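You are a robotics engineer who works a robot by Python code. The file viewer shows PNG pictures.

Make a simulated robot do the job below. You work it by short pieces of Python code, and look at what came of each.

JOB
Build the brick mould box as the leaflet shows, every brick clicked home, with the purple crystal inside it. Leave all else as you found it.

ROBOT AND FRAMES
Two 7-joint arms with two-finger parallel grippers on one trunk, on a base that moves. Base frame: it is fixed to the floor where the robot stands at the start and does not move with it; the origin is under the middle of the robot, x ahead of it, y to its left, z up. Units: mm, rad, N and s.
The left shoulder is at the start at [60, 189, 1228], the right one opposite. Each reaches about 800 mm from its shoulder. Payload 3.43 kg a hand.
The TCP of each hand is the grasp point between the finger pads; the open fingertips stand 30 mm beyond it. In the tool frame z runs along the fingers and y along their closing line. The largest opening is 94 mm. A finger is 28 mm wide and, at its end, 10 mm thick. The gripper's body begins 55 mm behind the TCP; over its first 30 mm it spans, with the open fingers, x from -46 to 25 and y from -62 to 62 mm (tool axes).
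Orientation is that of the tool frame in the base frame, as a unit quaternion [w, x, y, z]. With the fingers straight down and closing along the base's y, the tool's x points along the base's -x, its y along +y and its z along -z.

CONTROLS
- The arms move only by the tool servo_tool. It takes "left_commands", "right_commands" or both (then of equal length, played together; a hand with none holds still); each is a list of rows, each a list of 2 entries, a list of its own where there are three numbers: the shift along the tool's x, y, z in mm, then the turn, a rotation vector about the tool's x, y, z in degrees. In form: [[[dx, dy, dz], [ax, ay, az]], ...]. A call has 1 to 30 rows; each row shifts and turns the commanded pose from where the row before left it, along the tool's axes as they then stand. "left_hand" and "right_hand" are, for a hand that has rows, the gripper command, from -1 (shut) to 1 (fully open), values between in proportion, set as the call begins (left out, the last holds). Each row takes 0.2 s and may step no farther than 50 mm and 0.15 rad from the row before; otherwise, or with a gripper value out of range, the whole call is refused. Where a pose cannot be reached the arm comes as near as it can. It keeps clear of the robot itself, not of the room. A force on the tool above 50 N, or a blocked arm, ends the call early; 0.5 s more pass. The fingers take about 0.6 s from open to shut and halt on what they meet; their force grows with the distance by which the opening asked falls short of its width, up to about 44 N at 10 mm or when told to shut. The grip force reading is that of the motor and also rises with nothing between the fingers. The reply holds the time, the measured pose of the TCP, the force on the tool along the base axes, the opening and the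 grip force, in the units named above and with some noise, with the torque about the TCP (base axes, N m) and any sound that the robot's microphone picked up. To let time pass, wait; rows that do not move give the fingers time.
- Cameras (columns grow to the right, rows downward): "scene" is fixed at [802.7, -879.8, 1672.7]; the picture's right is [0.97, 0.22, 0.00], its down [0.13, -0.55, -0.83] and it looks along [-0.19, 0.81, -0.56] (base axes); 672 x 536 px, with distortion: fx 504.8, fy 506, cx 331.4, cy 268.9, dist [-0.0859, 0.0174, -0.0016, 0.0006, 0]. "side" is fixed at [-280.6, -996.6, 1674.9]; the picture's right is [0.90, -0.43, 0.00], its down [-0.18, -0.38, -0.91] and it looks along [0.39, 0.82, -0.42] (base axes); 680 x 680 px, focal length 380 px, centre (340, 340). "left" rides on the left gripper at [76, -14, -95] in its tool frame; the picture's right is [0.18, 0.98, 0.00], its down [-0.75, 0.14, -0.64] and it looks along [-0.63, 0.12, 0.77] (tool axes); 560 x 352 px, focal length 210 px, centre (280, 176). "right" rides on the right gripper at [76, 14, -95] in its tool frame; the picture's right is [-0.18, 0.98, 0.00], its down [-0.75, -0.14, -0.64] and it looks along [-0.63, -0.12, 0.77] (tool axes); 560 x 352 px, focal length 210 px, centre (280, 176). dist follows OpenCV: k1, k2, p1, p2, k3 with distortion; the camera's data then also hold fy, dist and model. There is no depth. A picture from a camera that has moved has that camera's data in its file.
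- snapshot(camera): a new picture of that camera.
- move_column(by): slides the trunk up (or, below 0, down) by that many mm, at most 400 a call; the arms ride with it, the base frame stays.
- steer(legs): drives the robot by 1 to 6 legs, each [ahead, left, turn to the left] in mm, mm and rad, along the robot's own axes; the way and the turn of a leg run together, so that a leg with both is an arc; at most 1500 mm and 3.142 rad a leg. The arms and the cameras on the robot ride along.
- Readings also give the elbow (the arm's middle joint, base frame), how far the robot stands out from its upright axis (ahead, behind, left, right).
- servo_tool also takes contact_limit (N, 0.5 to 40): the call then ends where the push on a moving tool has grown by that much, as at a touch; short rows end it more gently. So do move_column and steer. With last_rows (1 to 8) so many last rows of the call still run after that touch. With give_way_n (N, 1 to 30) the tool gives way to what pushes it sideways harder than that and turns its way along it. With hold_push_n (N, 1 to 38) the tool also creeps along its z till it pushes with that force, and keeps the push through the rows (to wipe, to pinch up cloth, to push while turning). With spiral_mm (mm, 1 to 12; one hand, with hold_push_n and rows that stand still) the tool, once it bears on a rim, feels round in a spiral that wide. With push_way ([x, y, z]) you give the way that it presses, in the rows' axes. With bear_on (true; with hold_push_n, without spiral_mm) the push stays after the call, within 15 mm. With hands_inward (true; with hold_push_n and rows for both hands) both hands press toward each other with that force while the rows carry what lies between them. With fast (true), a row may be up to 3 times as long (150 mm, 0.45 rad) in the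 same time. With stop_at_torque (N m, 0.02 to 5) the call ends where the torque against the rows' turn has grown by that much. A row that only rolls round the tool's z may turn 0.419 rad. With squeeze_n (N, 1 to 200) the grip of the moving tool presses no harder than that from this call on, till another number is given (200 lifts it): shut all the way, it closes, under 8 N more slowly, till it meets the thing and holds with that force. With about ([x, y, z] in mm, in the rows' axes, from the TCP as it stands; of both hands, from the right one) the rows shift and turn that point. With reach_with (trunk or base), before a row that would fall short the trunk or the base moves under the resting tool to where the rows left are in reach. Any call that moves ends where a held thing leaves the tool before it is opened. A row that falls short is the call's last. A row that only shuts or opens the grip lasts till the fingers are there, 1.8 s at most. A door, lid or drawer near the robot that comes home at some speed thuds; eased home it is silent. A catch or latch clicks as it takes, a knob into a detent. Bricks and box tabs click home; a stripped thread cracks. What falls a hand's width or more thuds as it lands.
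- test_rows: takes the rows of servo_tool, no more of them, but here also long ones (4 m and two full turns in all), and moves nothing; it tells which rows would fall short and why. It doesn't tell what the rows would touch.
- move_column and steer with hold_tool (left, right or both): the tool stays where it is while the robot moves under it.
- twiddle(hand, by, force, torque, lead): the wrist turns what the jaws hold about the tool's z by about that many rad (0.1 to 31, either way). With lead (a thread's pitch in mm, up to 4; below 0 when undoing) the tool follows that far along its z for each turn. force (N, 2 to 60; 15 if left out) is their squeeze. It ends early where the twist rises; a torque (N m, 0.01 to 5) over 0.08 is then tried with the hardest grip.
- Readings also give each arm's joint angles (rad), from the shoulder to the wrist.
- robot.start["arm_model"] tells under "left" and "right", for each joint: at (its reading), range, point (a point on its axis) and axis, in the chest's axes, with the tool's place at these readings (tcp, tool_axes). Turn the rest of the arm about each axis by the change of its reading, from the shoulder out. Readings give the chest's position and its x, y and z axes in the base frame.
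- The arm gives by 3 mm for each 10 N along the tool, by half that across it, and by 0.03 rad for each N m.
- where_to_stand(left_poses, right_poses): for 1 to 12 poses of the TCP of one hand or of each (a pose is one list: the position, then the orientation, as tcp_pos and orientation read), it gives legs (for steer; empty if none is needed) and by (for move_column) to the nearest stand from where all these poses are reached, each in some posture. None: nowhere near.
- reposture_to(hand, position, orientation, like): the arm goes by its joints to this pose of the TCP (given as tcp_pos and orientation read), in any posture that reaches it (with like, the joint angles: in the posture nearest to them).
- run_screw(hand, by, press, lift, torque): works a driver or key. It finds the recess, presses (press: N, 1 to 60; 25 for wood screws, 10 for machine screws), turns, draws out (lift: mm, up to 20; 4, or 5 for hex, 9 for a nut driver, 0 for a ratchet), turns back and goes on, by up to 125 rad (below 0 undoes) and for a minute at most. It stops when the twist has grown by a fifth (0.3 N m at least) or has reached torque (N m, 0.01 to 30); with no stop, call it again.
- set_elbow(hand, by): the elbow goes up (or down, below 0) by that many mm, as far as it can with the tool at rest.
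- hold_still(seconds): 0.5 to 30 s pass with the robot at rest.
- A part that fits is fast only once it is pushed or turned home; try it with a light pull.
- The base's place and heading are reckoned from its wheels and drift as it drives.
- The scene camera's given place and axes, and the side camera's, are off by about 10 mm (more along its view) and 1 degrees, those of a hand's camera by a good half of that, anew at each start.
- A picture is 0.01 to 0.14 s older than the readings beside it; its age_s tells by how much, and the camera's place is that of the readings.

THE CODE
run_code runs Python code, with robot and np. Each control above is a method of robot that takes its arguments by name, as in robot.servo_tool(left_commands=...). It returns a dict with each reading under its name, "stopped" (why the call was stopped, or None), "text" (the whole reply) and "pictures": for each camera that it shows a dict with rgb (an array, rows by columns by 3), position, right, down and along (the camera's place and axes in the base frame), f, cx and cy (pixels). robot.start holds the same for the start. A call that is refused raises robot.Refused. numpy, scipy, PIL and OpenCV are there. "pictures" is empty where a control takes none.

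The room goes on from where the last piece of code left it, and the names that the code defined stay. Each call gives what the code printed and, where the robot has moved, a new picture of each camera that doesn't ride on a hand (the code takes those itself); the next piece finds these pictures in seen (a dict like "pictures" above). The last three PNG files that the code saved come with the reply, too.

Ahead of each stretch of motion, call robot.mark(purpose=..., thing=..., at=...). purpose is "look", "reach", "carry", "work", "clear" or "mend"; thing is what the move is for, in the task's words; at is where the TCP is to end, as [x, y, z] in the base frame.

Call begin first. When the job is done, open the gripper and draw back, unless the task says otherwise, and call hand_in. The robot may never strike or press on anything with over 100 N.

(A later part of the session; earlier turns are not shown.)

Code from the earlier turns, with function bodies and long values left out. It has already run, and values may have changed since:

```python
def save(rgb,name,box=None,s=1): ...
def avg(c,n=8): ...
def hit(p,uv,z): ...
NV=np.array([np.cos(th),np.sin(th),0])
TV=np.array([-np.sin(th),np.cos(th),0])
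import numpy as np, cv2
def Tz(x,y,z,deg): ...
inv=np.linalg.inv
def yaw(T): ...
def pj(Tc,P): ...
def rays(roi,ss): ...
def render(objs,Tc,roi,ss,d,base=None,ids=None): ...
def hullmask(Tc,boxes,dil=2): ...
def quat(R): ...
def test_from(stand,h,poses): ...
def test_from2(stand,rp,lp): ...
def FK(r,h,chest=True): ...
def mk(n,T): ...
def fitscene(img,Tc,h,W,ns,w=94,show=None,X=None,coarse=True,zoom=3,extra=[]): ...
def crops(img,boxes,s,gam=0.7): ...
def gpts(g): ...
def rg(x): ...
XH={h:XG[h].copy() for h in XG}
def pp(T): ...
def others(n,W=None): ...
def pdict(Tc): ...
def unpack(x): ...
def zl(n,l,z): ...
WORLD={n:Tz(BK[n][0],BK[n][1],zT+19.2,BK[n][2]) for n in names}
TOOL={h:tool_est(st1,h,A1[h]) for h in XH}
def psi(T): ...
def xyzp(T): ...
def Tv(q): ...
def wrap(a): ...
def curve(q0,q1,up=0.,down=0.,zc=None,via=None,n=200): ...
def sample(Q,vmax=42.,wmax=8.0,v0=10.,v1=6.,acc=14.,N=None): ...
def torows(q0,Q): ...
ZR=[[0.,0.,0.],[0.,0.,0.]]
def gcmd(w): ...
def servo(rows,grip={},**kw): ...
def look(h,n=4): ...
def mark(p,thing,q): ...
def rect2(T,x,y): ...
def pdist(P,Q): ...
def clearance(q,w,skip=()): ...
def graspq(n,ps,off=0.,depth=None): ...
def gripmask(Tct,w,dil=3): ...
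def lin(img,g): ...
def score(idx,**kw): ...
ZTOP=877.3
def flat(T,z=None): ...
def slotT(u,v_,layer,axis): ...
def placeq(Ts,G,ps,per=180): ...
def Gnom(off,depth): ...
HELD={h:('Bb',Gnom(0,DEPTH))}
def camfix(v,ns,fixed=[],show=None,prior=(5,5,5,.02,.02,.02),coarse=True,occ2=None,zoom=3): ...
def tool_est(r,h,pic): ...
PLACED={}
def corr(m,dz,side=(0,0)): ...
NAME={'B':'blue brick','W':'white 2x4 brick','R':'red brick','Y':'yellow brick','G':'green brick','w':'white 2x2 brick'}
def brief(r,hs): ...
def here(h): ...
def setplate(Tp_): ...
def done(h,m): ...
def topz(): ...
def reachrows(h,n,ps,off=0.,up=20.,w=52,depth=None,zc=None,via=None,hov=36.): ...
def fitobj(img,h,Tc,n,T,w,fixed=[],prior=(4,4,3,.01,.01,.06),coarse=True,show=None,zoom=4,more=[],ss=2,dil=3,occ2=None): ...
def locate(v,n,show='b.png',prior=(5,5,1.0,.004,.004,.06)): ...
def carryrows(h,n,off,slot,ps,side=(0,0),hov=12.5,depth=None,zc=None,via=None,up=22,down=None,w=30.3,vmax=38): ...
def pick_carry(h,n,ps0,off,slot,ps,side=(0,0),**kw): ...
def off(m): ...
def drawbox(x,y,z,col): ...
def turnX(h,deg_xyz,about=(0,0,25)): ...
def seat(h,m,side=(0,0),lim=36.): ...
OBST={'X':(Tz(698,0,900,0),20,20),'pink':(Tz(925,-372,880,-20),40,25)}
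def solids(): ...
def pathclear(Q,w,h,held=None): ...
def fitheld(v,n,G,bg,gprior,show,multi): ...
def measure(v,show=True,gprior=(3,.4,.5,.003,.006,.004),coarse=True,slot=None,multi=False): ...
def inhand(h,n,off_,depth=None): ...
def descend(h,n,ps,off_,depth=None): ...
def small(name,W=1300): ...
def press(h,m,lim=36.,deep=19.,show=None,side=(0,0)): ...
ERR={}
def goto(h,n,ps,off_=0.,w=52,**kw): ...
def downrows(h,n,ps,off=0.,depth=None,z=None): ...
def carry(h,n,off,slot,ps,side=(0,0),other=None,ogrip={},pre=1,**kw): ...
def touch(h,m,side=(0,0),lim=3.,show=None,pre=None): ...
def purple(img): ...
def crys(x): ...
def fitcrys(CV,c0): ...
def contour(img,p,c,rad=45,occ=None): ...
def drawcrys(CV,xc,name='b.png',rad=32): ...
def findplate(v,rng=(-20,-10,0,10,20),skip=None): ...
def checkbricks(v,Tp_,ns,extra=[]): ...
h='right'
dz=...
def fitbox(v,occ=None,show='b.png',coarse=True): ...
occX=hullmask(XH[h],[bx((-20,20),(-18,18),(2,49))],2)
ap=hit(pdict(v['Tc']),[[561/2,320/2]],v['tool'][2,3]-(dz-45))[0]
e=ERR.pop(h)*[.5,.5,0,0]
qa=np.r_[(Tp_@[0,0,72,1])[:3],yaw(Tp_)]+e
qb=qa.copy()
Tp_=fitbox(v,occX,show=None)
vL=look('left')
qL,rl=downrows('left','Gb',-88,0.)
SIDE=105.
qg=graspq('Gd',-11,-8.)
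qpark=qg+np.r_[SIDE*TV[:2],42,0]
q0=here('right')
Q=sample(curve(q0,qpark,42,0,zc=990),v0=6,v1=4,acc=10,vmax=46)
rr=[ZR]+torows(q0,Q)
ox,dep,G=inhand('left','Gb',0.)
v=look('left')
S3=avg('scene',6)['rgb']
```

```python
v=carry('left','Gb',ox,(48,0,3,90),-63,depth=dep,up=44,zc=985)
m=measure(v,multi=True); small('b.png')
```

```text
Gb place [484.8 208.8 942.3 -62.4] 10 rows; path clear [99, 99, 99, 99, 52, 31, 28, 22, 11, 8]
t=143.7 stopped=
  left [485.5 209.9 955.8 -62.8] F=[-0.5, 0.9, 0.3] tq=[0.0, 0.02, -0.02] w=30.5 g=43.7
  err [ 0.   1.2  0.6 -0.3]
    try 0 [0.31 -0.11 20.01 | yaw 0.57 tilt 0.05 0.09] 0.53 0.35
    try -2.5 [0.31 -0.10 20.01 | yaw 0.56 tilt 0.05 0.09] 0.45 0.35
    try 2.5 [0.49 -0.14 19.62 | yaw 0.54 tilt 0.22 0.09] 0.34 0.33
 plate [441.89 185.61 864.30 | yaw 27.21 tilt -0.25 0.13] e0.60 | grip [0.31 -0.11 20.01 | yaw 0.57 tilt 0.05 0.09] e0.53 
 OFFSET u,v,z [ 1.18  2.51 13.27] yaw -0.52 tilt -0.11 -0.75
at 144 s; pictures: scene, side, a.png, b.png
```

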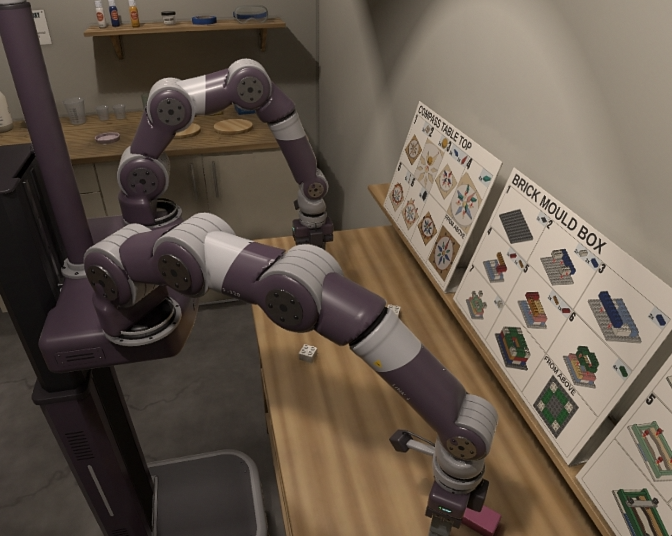

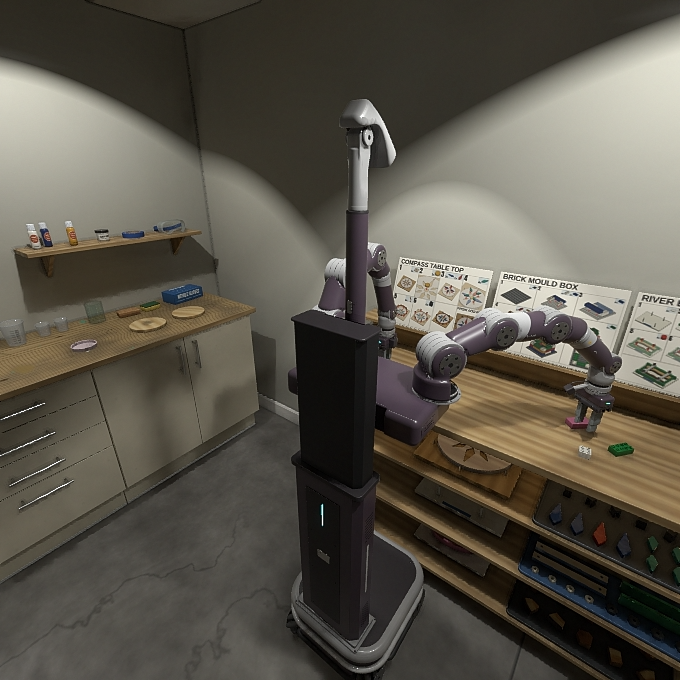

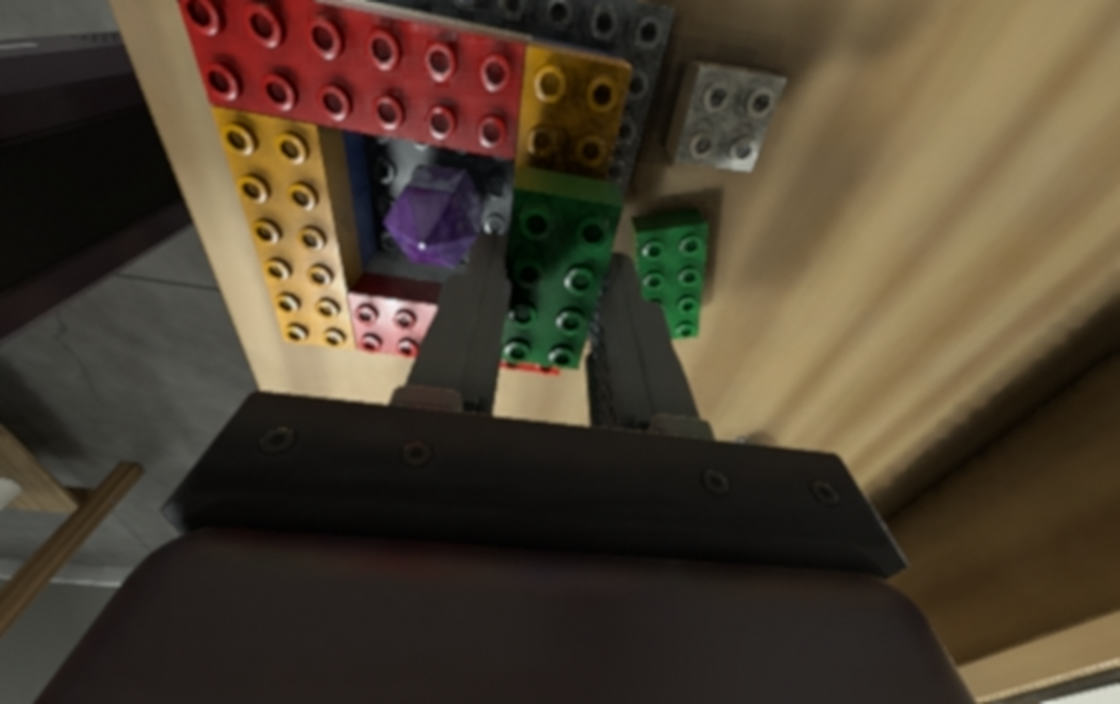

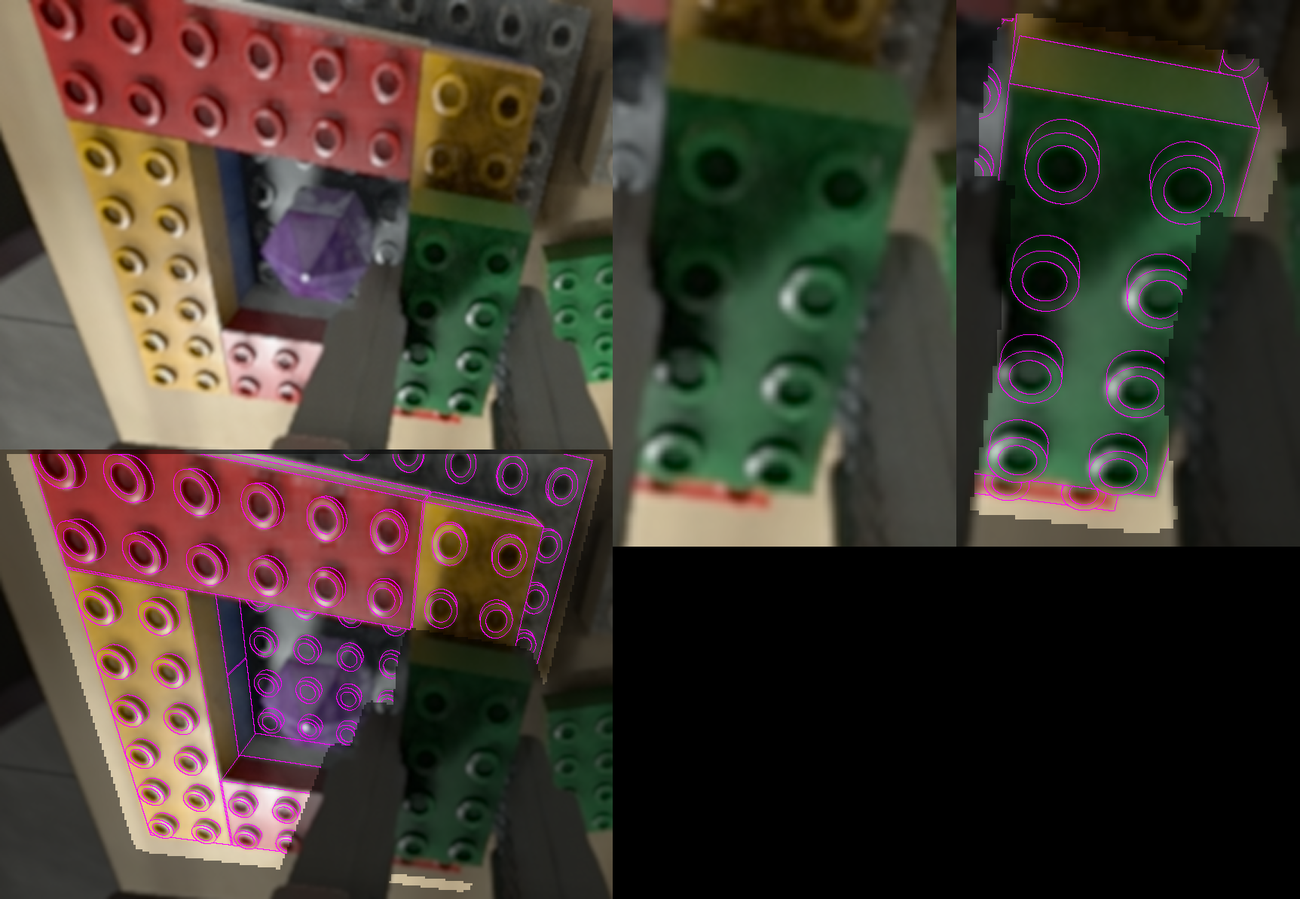

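```python
_fitobj=fitobj
def fitobj(img,h,Tc,n,T,w,occ2=None,**kw):
    if n=='P' and CRYS_IN:
        an=np.radians(np.arange(0,360,30)); P=np.vstack([np.c_[20*np.cos(an),20*np.sin(an),np.full(12,z)] for z in(4,35)]+[[[0,0,52]]])
        o=hullmask(Tc,[P@T[:3,:3].T+T[:3,3]],1)
        Z,Lb=render([mk(k,T@PLACED[k]) for k in PLACED],Tc,np.array([0,0,560,352]),1,rays([0,0,560,352],1))
        o&=~(Z<pj(Tc,(T@[0,0,30,1])[:3])[1][0]-20)
        occ2=o if occ2 is None else occ2|o
    return _fitobj(img,h,Tc,n,T,w,occ2=occ2,**kw)
CRYS_IN=True
v,m,ok=seat('left',m,lim=36.)
```

```text
t=145.3 stopped=stopped in row 5 (left hand): the force on the tool changed by as much as w
  left [485.5 207.8 944.5 -62.1] F=[-0.3, 0.3, 0.6] tq=[0.02, -0.03, 0.0] w=30.5 g=44.0
 plate [441.81 185.43 863.81 | yaw 27.26 tilt -0.23 0.17] e0.65 | grip [0.27 -0.07 19.83 | yaw 0.66 tilt -0.29 0.08] e0.52 
 OFFSET u,v,z [0.41 0.71 3.68] yaw -0.08 tilt -0.41 -0.74
t=147.8 stopped=stopped in row 10 (left hand): the force on the tool changed by as much as 
  left [486.9 209.4 943.8 -62.3] F=[1.3, 0.4, -1.3] tq=[-0.07, 0.02, 0.01] w=30.5 g=44.2
 plate [443.47 186.97 864.73 | yaw 27.53 tilt -0.19 0.11] e0.65 | grip [0.11 0.07 20.03 | yaw 0.68 tilt -0.59 0.12] e0.50 
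 OFFSET u,v,z [ 0.07 -0.83  1.93] yaw -0.44 tilt -0.81 -1.12
no click
at 148 s; pictures: scene, side, a.png
```

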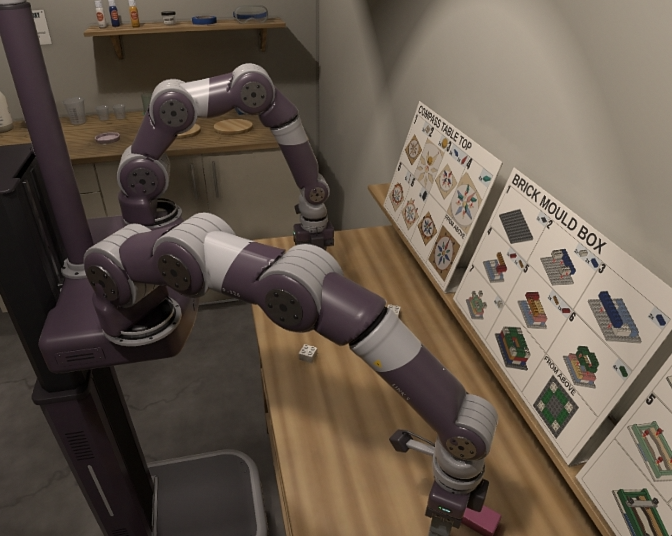

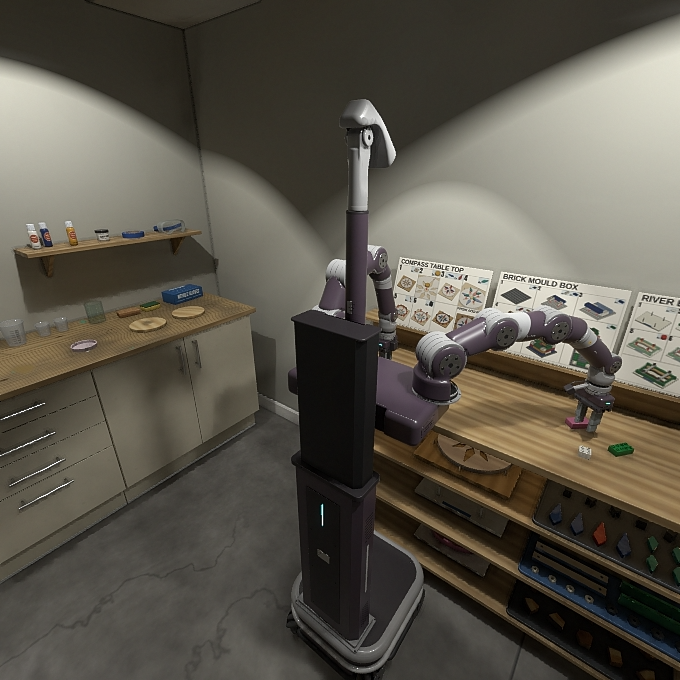

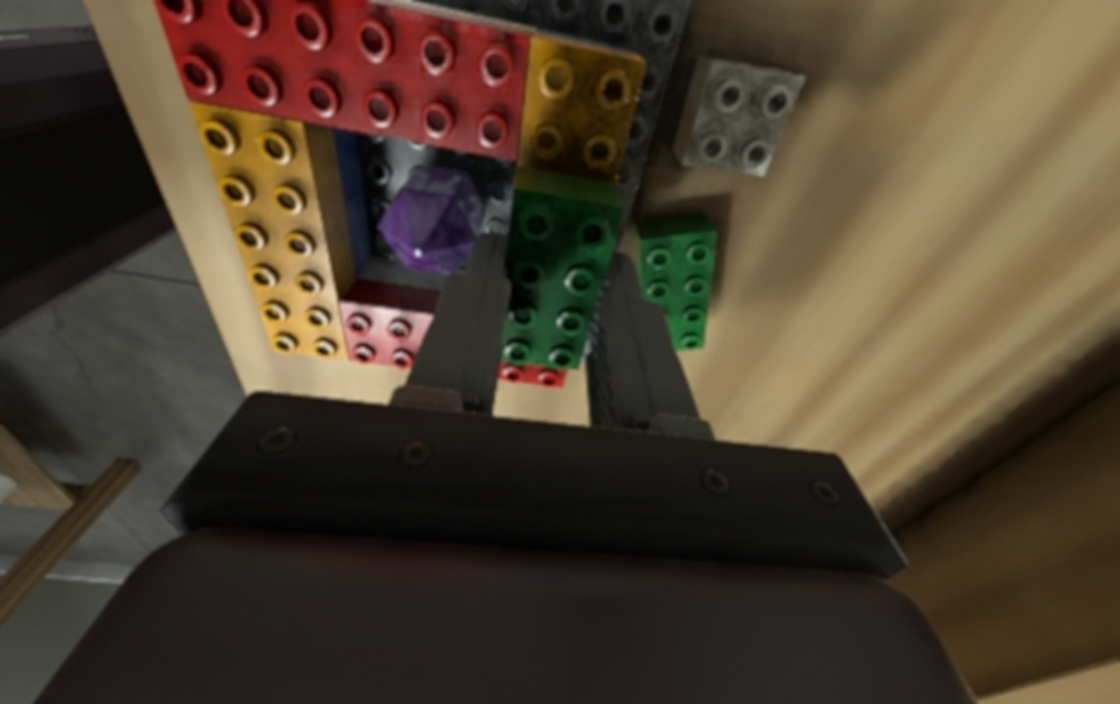

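```python
def press2(h,m,lim=40.,deep=21.,step=1.8,k=0.7):
    HELD[h]=(HELD[h][0],m['G']); setplate(m['P']); o=off(m); z=max(o[2],0)
    q0,qa=corr(m,z); qa=q0+(qa-q0)*k; Q=[qa]; n=int(np.ceil((z+deep)/step)); Q+=[qa+[0,0,-(z+deep)*i/n,0] for i in range(1,n+1)]
    mark('work',NAME[HELD[h][0][0]],corr(m,0)[1])
    r=servo({h:torows(q0,Q)},contact_limit=lim); clicked='click' in r['text']
    v=look(h); m2=measure(v,show=None); print('CLICK' if clicked else 'no click'); save(v['img'],'a.png',None,2); return v,m2,clicked
v,m,ok=press2('left',m)
```

```text
t=151.0 stopped=stopped in row 12 (left hand): the force on the tool changed by as much as 
  left [489.  209.7 940.2 -62.3] F=[0.6, 0.3, 4.0] tq=[0.0, -0.19, 0.02] w=30.5 g=44.9
  > heard: click
 plate [445.18 188.66 864.44 | yaw 27.58 tilt -0.16 0.11] e0.65 | grip [-0.01 0.11 20.26 | yaw 0.70 tilt -0.60 0.13] e0.49 
 OFFSET u,v,z [ 0.13 -0.96 -1.37] yaw -0.48 tilt -0.76 -0.39
CLICK
at 151 s; pictures: scene, side, a.png
```

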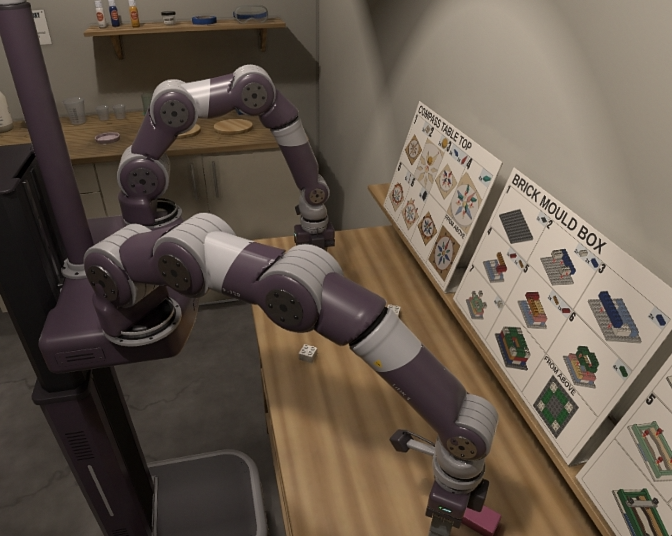

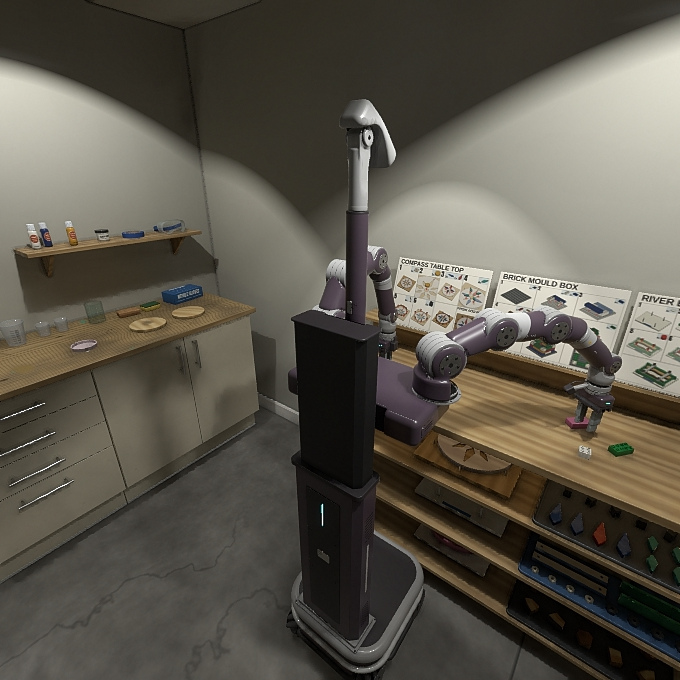

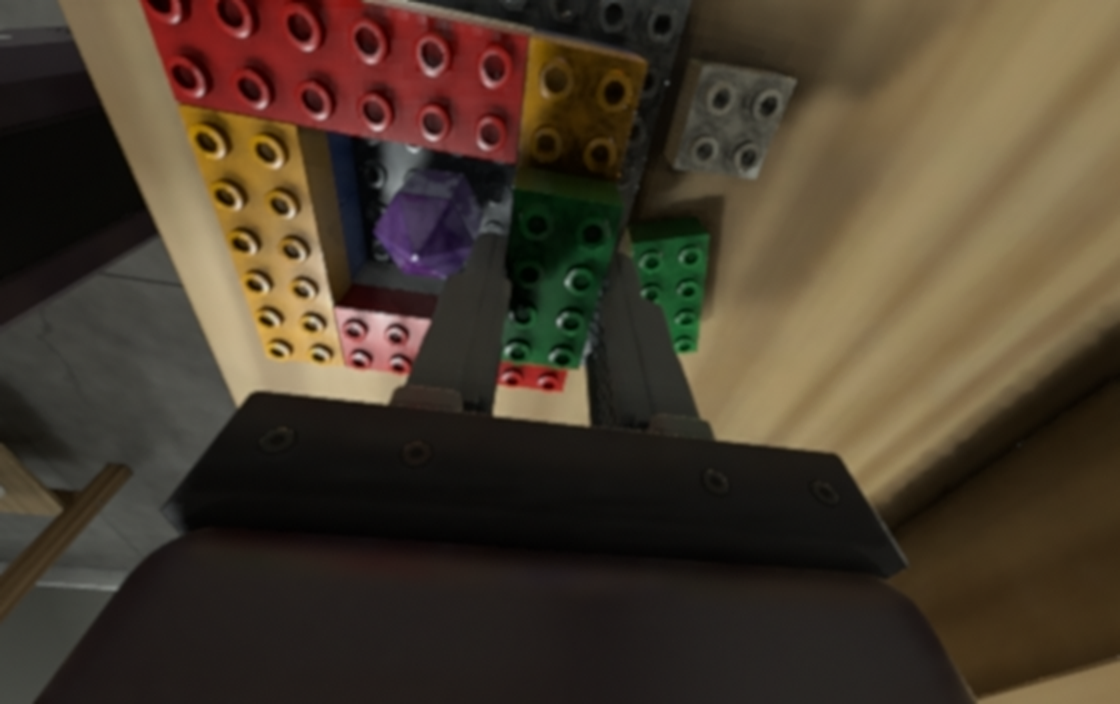

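```python
done('left',m); OBST['X']=(WORLD['P']@Tz(0,0,45,0),6,6)
q,q0,Q=reachrows('left','Gc',-44,10.,up=22,w=44,depth=8.,zc=975,hov=40); print(Q.round(0),pathclear(Q,38,'left'))
```

```text
Gc grasp [557.  210.6 899.3 -44.1] clear [('Bc', np.float64(10.5)), ('Ya', np.float64(10.5)), ('Ra', np.float64(10.9)), ('Gb', np.float64(10.5))] 7 rows
[[488. 210. 949. -62.]
 [491. 210. 967. -62.]
 [511. 210. 970. -56.]
 [535. 210. 966. -50.]
 [552. 211. 955. -45.]
 [557. 211. 943. -44.]
 [557. 211. 939. -44.]] [50, 1, 12, 9, 4, 37, 40]
at 151 s; pictures: none, as the robot has not moved
```

```python
def reachrows(h,n,ps,off=0.,up=20.,w=52,depth=None,zc=None,via=None,hov=36.,down=0.):
    q=graspq(n,ps,off,depth); q0=here(h); qh=q+[0,0,hov,0]
    if zc is None: zc=max(topz()+30+22,qh[2]+10)
    Q=sample(curve(q0,qh,up,down,zc=zc,via=via),v1=4,acc=12); print(n,'grasp',q.round(1),'clear',clearance(q,w,[n]),len(Q),'rows'); return q,q0,Q
q,q0,Q=reachrows('left','Gc',-44,10.,up=28,w=44,depth=8.,zc=975,hov=40,down=24); print(pathclear(Q,38,'left'))
mark('reach',NAME['G'],q)
r=servo({'left':[ZR]+torows(q0,Q)},{'left':gcmd(38)})
v=look('left'); ERR['left']=xyzp(v['tool'])-Q[-1]; print(ERR['left']); save(v['img'],'a.png',None,2)
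setplate(fitbox(v,show=None)); locate(v,'Gc'); locate(v,'wa',show=None)
q=graspq('Gc',-44,10.,8.); PR=rect2(WORLD['P'],(-80,80),(-80,80))
print(clearance(q,44,['Gc']),'finger to plate edge',min(pdist(rect2(Tv(q),(-14,14),(s*22,s*32)),PR) for s in(-1,1)),'Gc to plate',pdist(PR,rect2(WORLD['Gc'],(-32,32),(-16,16))))
```

```text
Gc grasp [557.  210.6 899.3 -44.1] clear [('Bc', np.float64(10.5)), ('Ya', np.float64(10.5)), ('Ra', np.float64(10.9)), ('Gb', np.float64(10.5))] 7 rows
[52, 14, 15, 14, 53, 44, 40]
t=153.6 stopped=
  left [556.3 208.4 936.  -44.1] F=[-0.4, 0.6, -0.2] tq=[0.01, -0.01, 0.03] w=38.1 g=0.1
[-1.004 -1.944 -2.844  0.058]
 plate [445.95 188.85 864.54 | yaw 27.65 tilt -0.05 -0.04] e0.63  tcp in plate [106.74 -33.59  71.79] psi -71.66
Gc [549.82 217.54 877.30 | yaw -44.06 tilt 0.00 0.00] -> [550.50 216.70 877.39 | yaw -44.54 tilt -0.01 -0.02] e0.29 
   log [550.67 216.66 876.84 | yaw -44.55 tilt 0.00 0.02] e0.41
wa [512.47 280.80 877.30 | yaw 31.03 tilt 0.00 0.00] -> [513.53 279.90 880.18 | yaw 30.44 tilt -0.01 0.01] e0.74 
   log [513.92 280.05 879.95 | yaw 30.40 tilt -0.02 -0.23] e0.85
[('Bc', np.float64(9.9)), ('Ya', np.float64(9.9)), ('Ra', np.float64(10.0)), ('Gb', np.float64(9.9))] finger to plate edge -6.146104282104231 Gc to plate 0.5236198687880989
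at 154 s; pictures: scene, side, a.png, b.png
```

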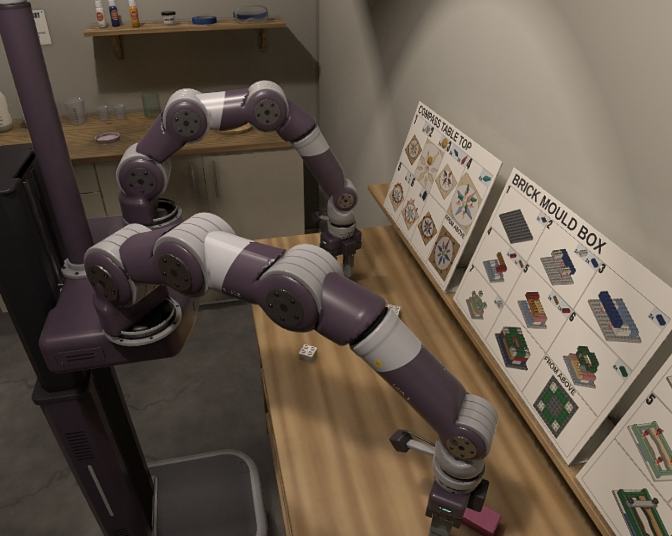

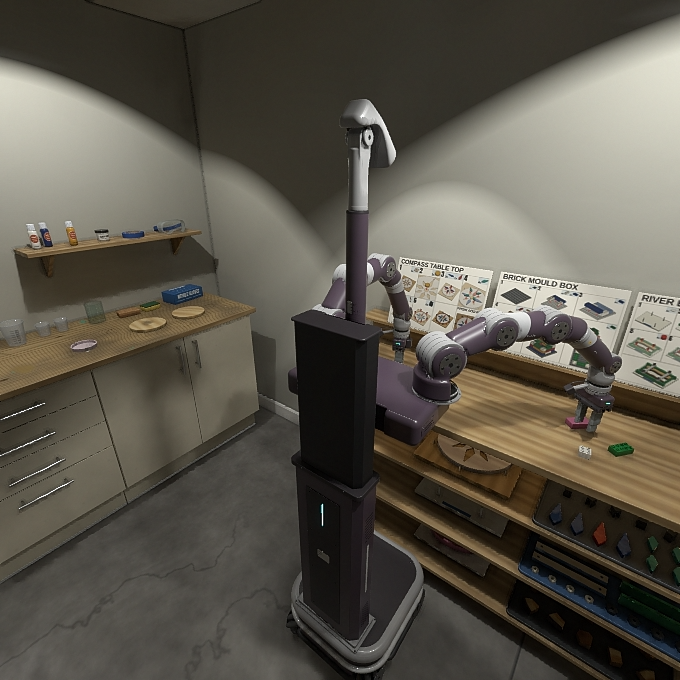

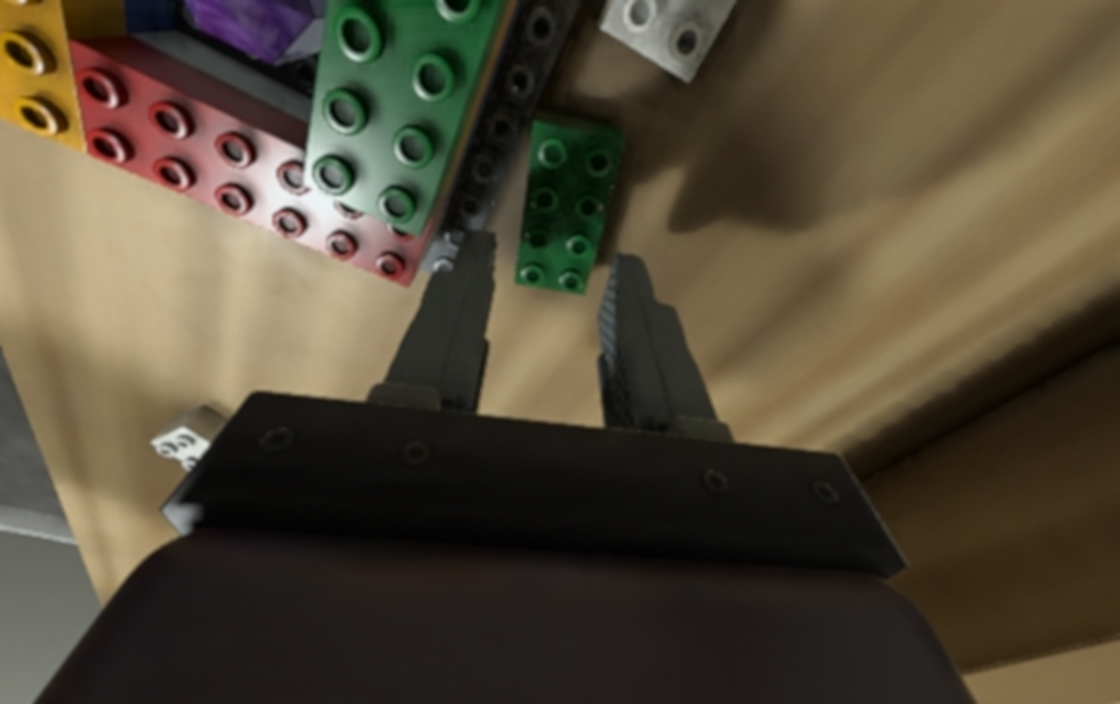

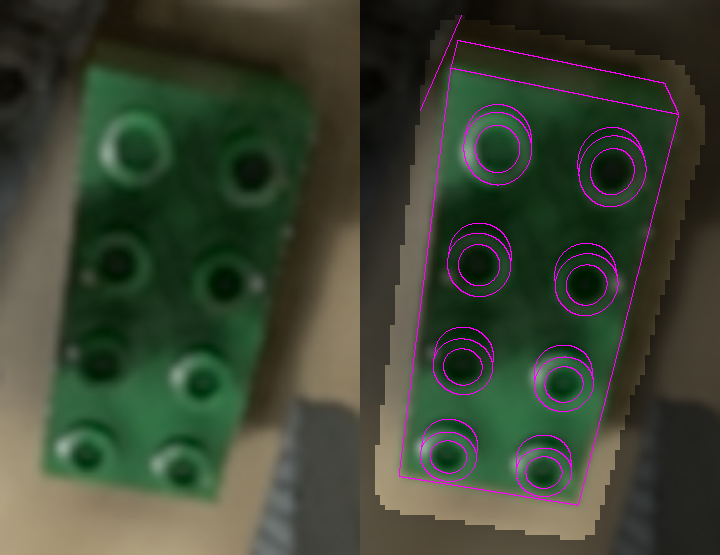

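```python
h='left'; WORLD['wa'][2,3]=ZTOP; WORLD['Gc'][2,3]=ZTOP
q=graspq('Gc',-44,12.,7.5); q[:2]+=2.3*Tv(q)[:2,1]; q0=xyzp(v['tool']); e=ERR.pop(h)*[.5,.5,.3,0]; print(Tv(q)[:2,1]@NV[:2])
mark('reach',NAME['G'],q)
r=servo({h:torows(q0,sample(curve(q0,q+e,0,22),vmax=12,v0=6,v1=3,acc=6))},{h:gcmd(44)},contact_limit=6.)
ox,dep,G=inhand(h,'Gc',12.,7.5); print('depth by kinematics',ZTOP+30-TOOL[h][2,3])
```

```text
0.9507316800659841
t=155.6 stopped=
  left [559.9 209.8 899.1 -43.9] F=[1.0, 0.2, 2.0] tq=[-0.04, 0.04, 0.0] w=44.1 g=0.1
 in hand [10.74 -0.38 22.20 | yaw 0.64 tilt -0.25 -1.05] e0.38
depth by kinematics 7.814198250179629
at 156 s; pictures: scene, side, c.png
```

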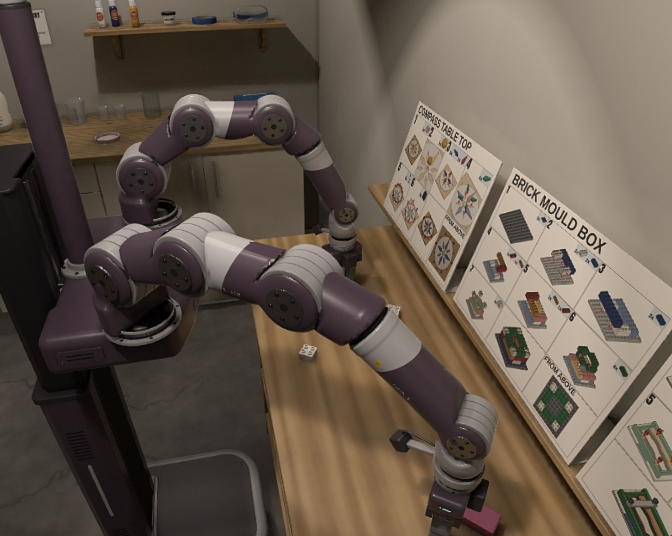

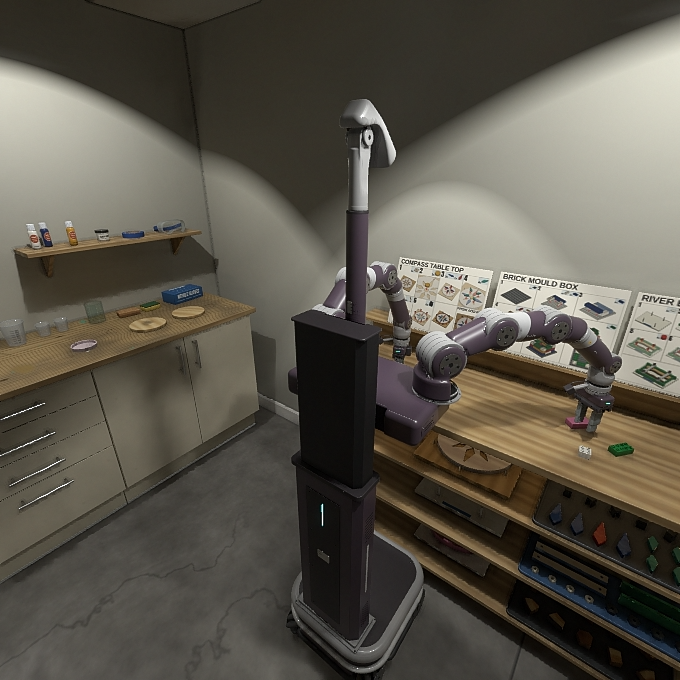

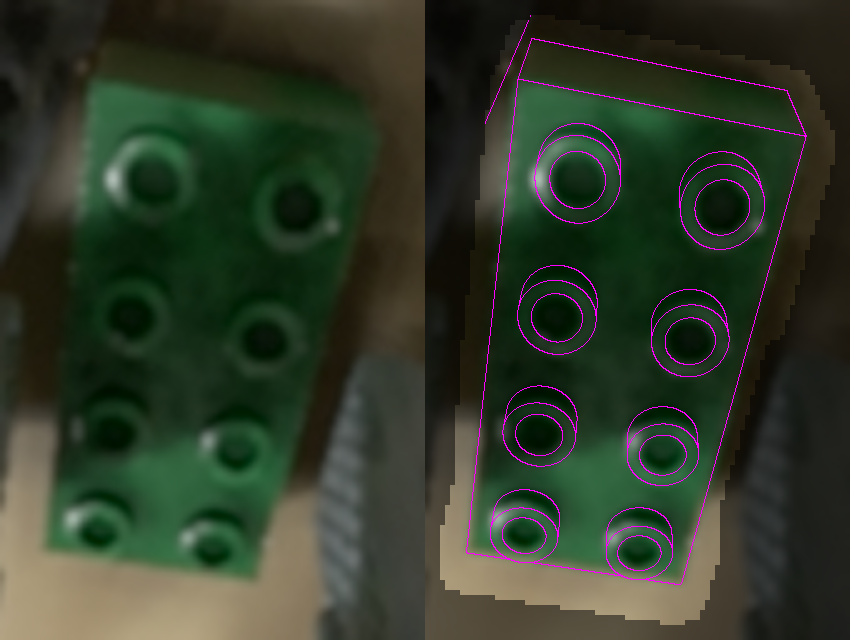

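```python
dep=7.4
qp,q0,Q=carryrows(h,'Gc',ox,(-48,0,3,90),-63,depth=dep,up=72,zc=1000,down=16); mark('carry',NAME['G'],qp)
q1=q0+[0,0,.5,0]
r=servo({h:torows(q0,[q1])+[ZR]+torows(q1,Q)},{h:-1})
v=look(h); ERR[h]=xyzp(v['tool'])-Q[-1]; print(ERR[h]); save(v['img'],'a.png',None,2)
m=measure(v,multi=True); small('b.png')
```

```text
Gc place [408.4 157.1 944.7 -62.3] 11 rows; path clear [-2, 7, 30, 58, 19, 24, 24, 33, 23, 11, 8]
t=158.8 stopped=
  left [407.9 159.  959.  -62.7] F=[0.4, -0.2, 0.4] tq=[-0.04, -0.05, -0.04] w=30.6 g=44.0
[-0.342  1.807  2.905 -0.301]
    try 0 [10.30 -0.17 22.76 | yaw -0.22 tilt -0.43 -0.06] 0.50 0.32
    try -2.5 [10.48 -0.19 22.39 | yaw -0.22 tilt -0.32 -0.05] 0.36 0.32
    try 2.5 [10.28 -0.17 22.79 | yaw -0.22 tilt -0.46 -0.06] 0.49 0.32
 plate [445.65 188.57 864.67 | yaw 27.62 tilt 0.06 0.14] e0.67 | grip [10.30 -0.17 22.76 | yaw -0.22 tilt -0.43 -0.06] e0.50 
 OFFSET u,v,z [ 0.26  1.33 14.99] yaw -0.05 tilt -0.73 -0.65
at 159 s; pictures: scene, side, a.png, b.png
```

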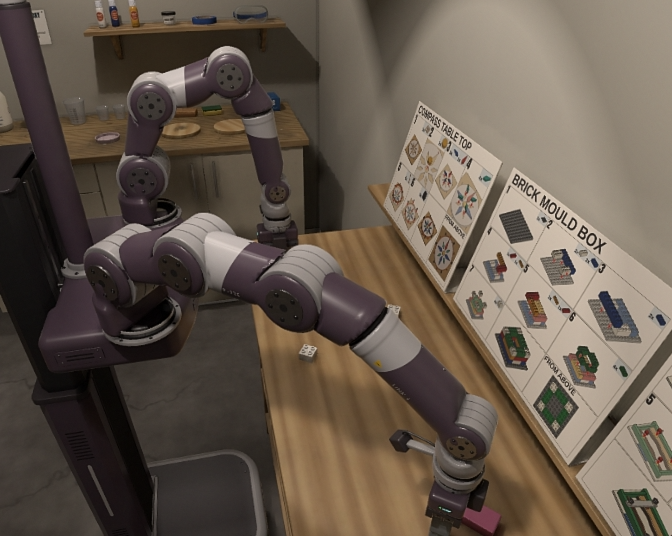

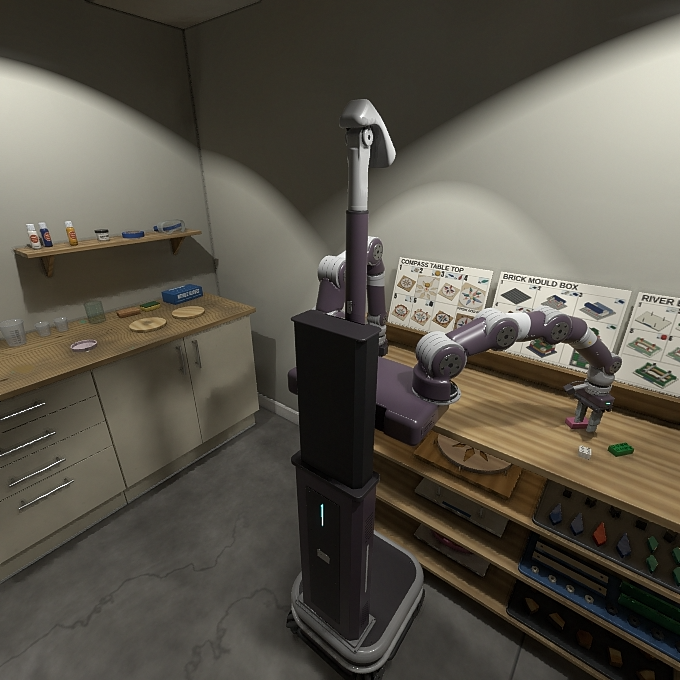

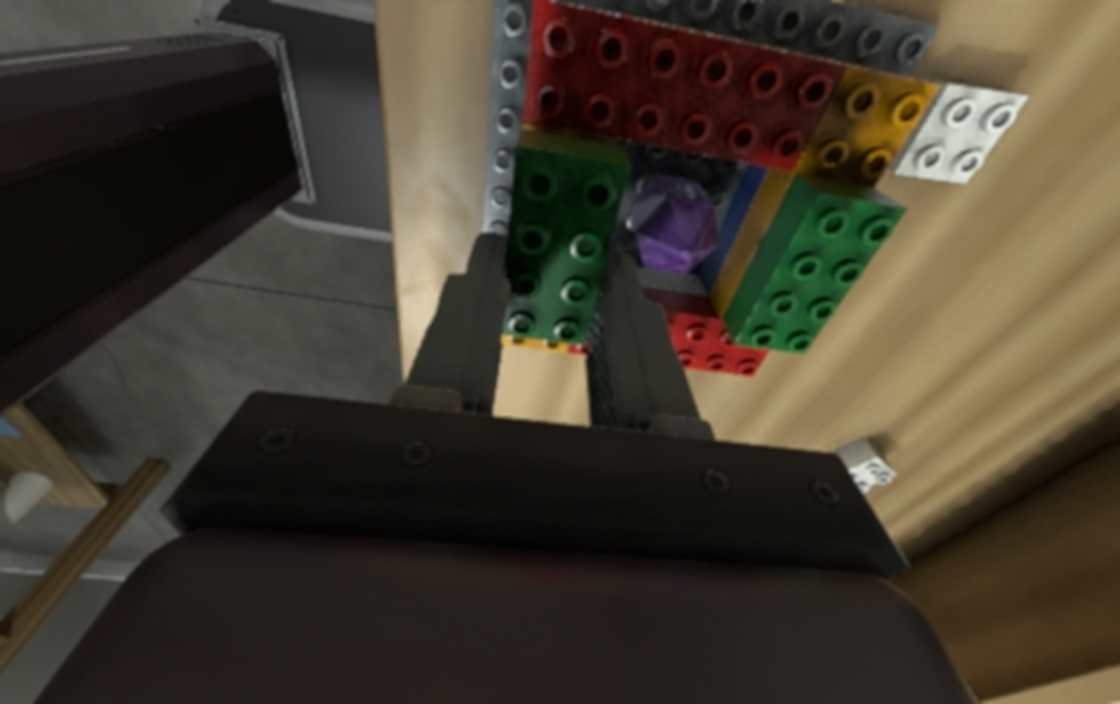

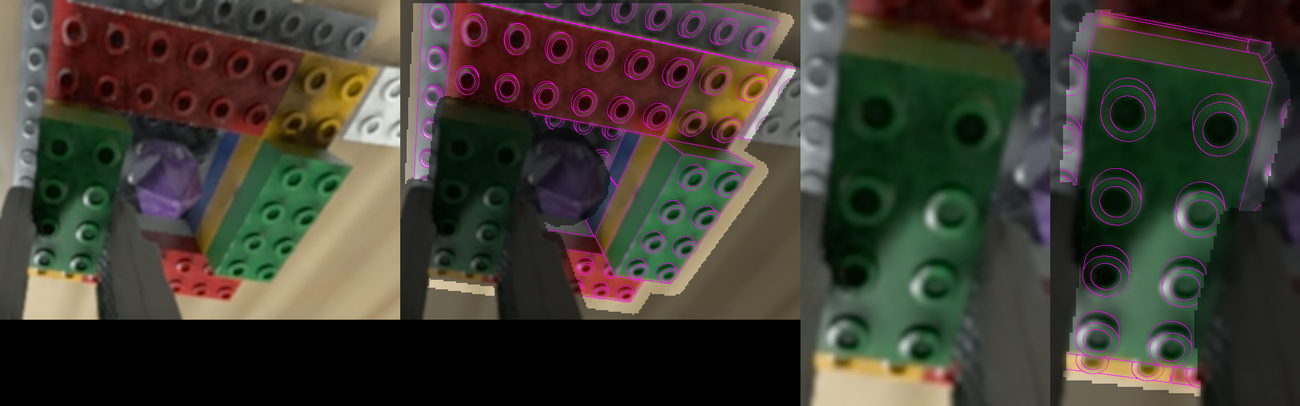

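```python
checkbricks(v,m['P'],['Gb'],[mk('Gc',m['B'])])
v,m=touch('left',m,(0,-0.3))
```

```text
Gb [-0.37 -0.57 -0.75 | yaw -0.02 tilt 0.09 -0.22] e0.79 n6731
t=160.3 stopped=stopped in row 4 (left hand): the force on the tool changed by as much as w
  left [409.2 158.1 947.9 -62.7] F=[0.6, -0.1, 0.8] tq=[0.0, 0.04, 0.01] w=30.6 g=44.3
 plate [446.16 187.70 864.31 | yaw 27.63 tilt 0.07 0.13] e0.68 | grip [10.39 -0.12 22.64 | yaw -0.14 tilt -0.60 -0.15] e0.52 
 OFFSET u,v,z [0.43 1.46 3.43] yaw -0.18 tilt -0.95 -0.58
at 160 s; pictures: scene, side
```

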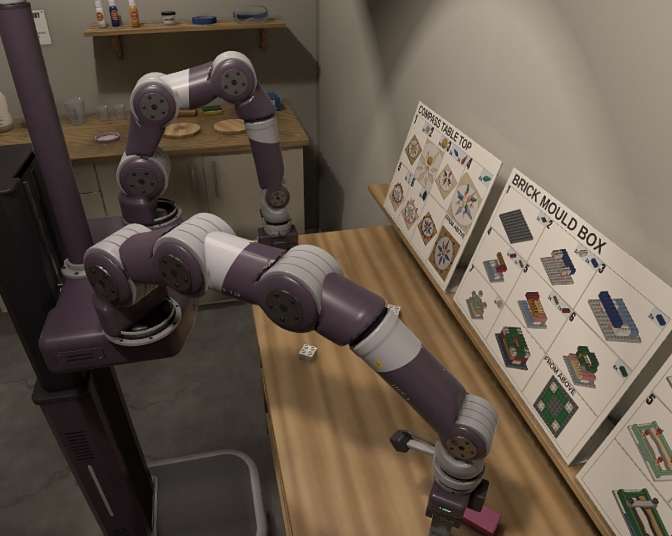

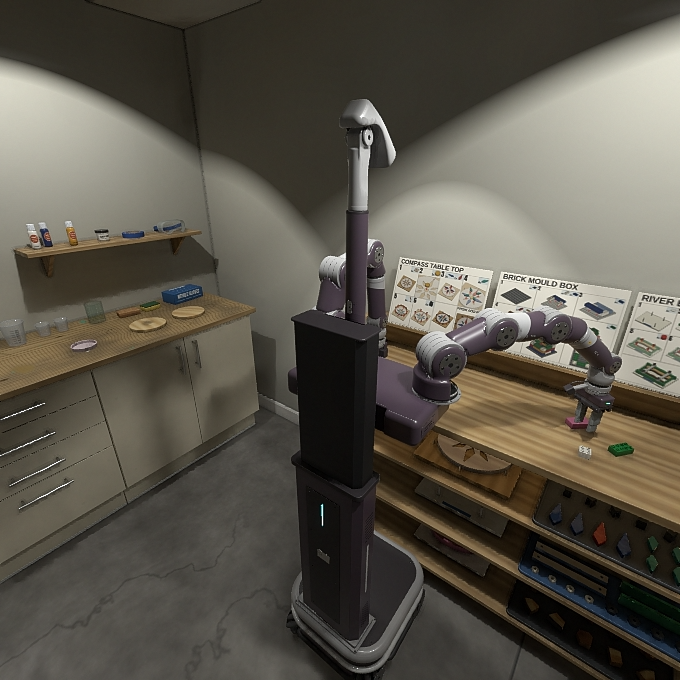

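```python
def atheight(m,h,z):
    """slide the fitted brick along the camera's ray till it is z above home"""
    m=dict(m); cam=(m['tool']@XH[h])[:3,3]; d=m['B'][:3,3]-cam; s=(z-off(m)[2])/d[2]
    B=m['B'].copy(); B[:3,3]+=s*d; m['B']=B; m['G']=inv(m['tool'])@B; m['E']=inv(m['Ts'])@B; print(' at known height:',off(m).round(2)); return m
def press(h,m,lim=40.,deep=21.,show=None,side=(0,0),step=2.2):
    o=off(m)
    if np.hypot(o[0],o[1])>1.0 and o[2]>2.8: m=atheight(m,h,0.3*o[2]+0.7*4.5); o=off(m)
    HELD[h]=(HELD[h][0],m['G']); setplate(m['P']); z=max(o[2],0)
    if z>2.0 and np.hypot(o[0],o[1])>0.5:
        q0,qa=corr(m,z+.2,side); Q=[q0+(qa-q0)*.6,qa,qa+[0,0,-.7,0],qa+[0,0,-1.8,0]]; z0=1.8
    else:
        q0=xyzp(m['tool']); qa=q0.copy(); Q=[]; z0=0
    n=int(np.ceil((z+deep-z0)/step)); Q+=[qa+[0,0,-z0-(z+deep-z0)*k/n,0] for k in range(1,n+1)]
    mark('work',NAME[HELD[h][0][0]],corr(m,0)[1])
    r=servo({h:torows(q0,Q)},contact_limit=lim); clicked='click' in r['text']
    v=look(h); m2=measure(v,show=show); print('CLICK' if clicked else 'no click'); save(v['img'],'a.png',None,2); return v,m2,clicked
v,m,ok=press('left',m)
```

```text
at known height: [0.37 1.85 4.18]
t=163.2 stopped=stopped in row 12 (left hand): the force on the tool changed by as much as 
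  left [410.2 157.4 947.6 -62.4] F=[-0.1, 0.6, 1.5] tq=[0.07, 0.02, -0.03] w=30.5 g=43.9
 plate [445.19 188.02 864.02 | yaw 27.65 tilt 0.03 0.17] e0.65 | grip [11.02 -0.22 21.30 | yaw 0.11 tilt 0.17 -0.06] e0.49 
 OFFSET u,v,z [1.87 0.84 4.41] yaw -0.16 tilt 0.07 -0.81
no click
at 163 s; pictures: scene, side, a.png
```

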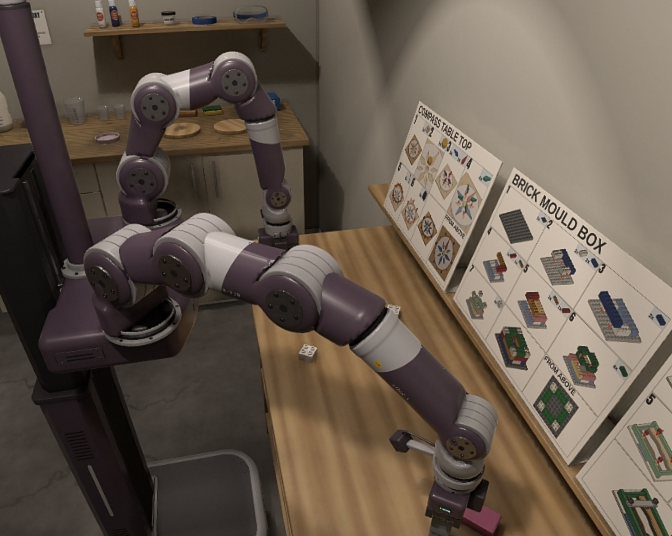

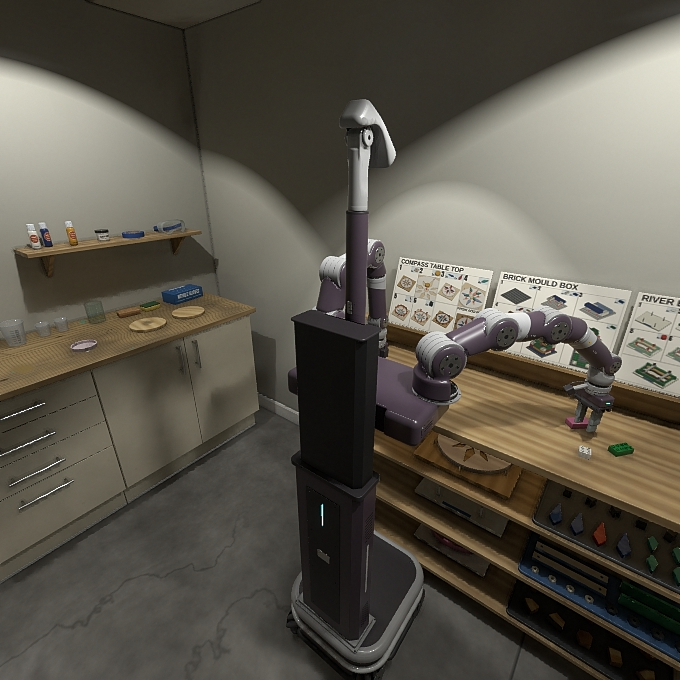

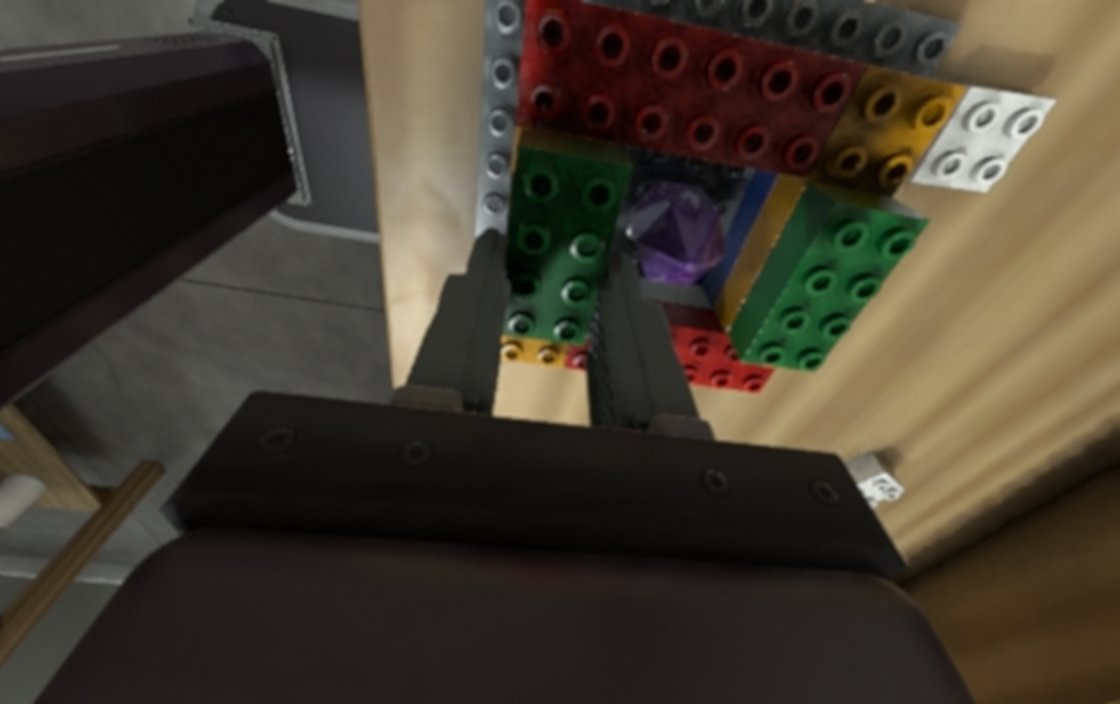

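```python
def slide(h,m,over=1.15,lim=6.,side=(0,0)):
    o=off(m); m=atheight(m,h,0.3*o[2]+0.7*4.5); HELD[h]=(HELD[h][0],m['G']); setplate(m['P'])
    q0,qa=corr(m,off(m)[2],side); d=qa-q0; d[2]=0; dd=d*[over,over,1,1]
    Q=[q0+d*.55+[0,0,.4,0],q0+d+[0,0,.2,0],q0+dd+[0,0,-.6,0]]+[q0+dd+[0,0,-z,0] for z in (1.8,3.4,5.2,7.)]
    r=servo({h:torows(q0,Q)},contact_limit=lim); v=look(h); return v,measure(v,show=None)
mark('work',NAME['G'],corr(m,0)[1])
v,m=slide('left',m)
```

```text
at known height: [1.86 0.87 4.47]
t=165.0 stopped=stopped in row 6 (left hand): the force on the tool changed by as much as w
  left [408.5 153.4 946.7 -62.3] F=[0.2, 0.4, -0.7] tq=[0.01, 0.04, 0.02] w=30.5 g=44.1
 plate [445.08 185.91 864.68 | yaw 27.87 tilt 0.05 0.14] e0.66 | grip [11.35 -0.10 20.72 | yaw -0.04 tilt 0.72 -0.09] e0.50 
 OFFSET u,v,z [-0.08  0.73  3.9 ] yaw -0.07 tilt 0.52 -0.77
at 165 s; pictures: scene, side
```

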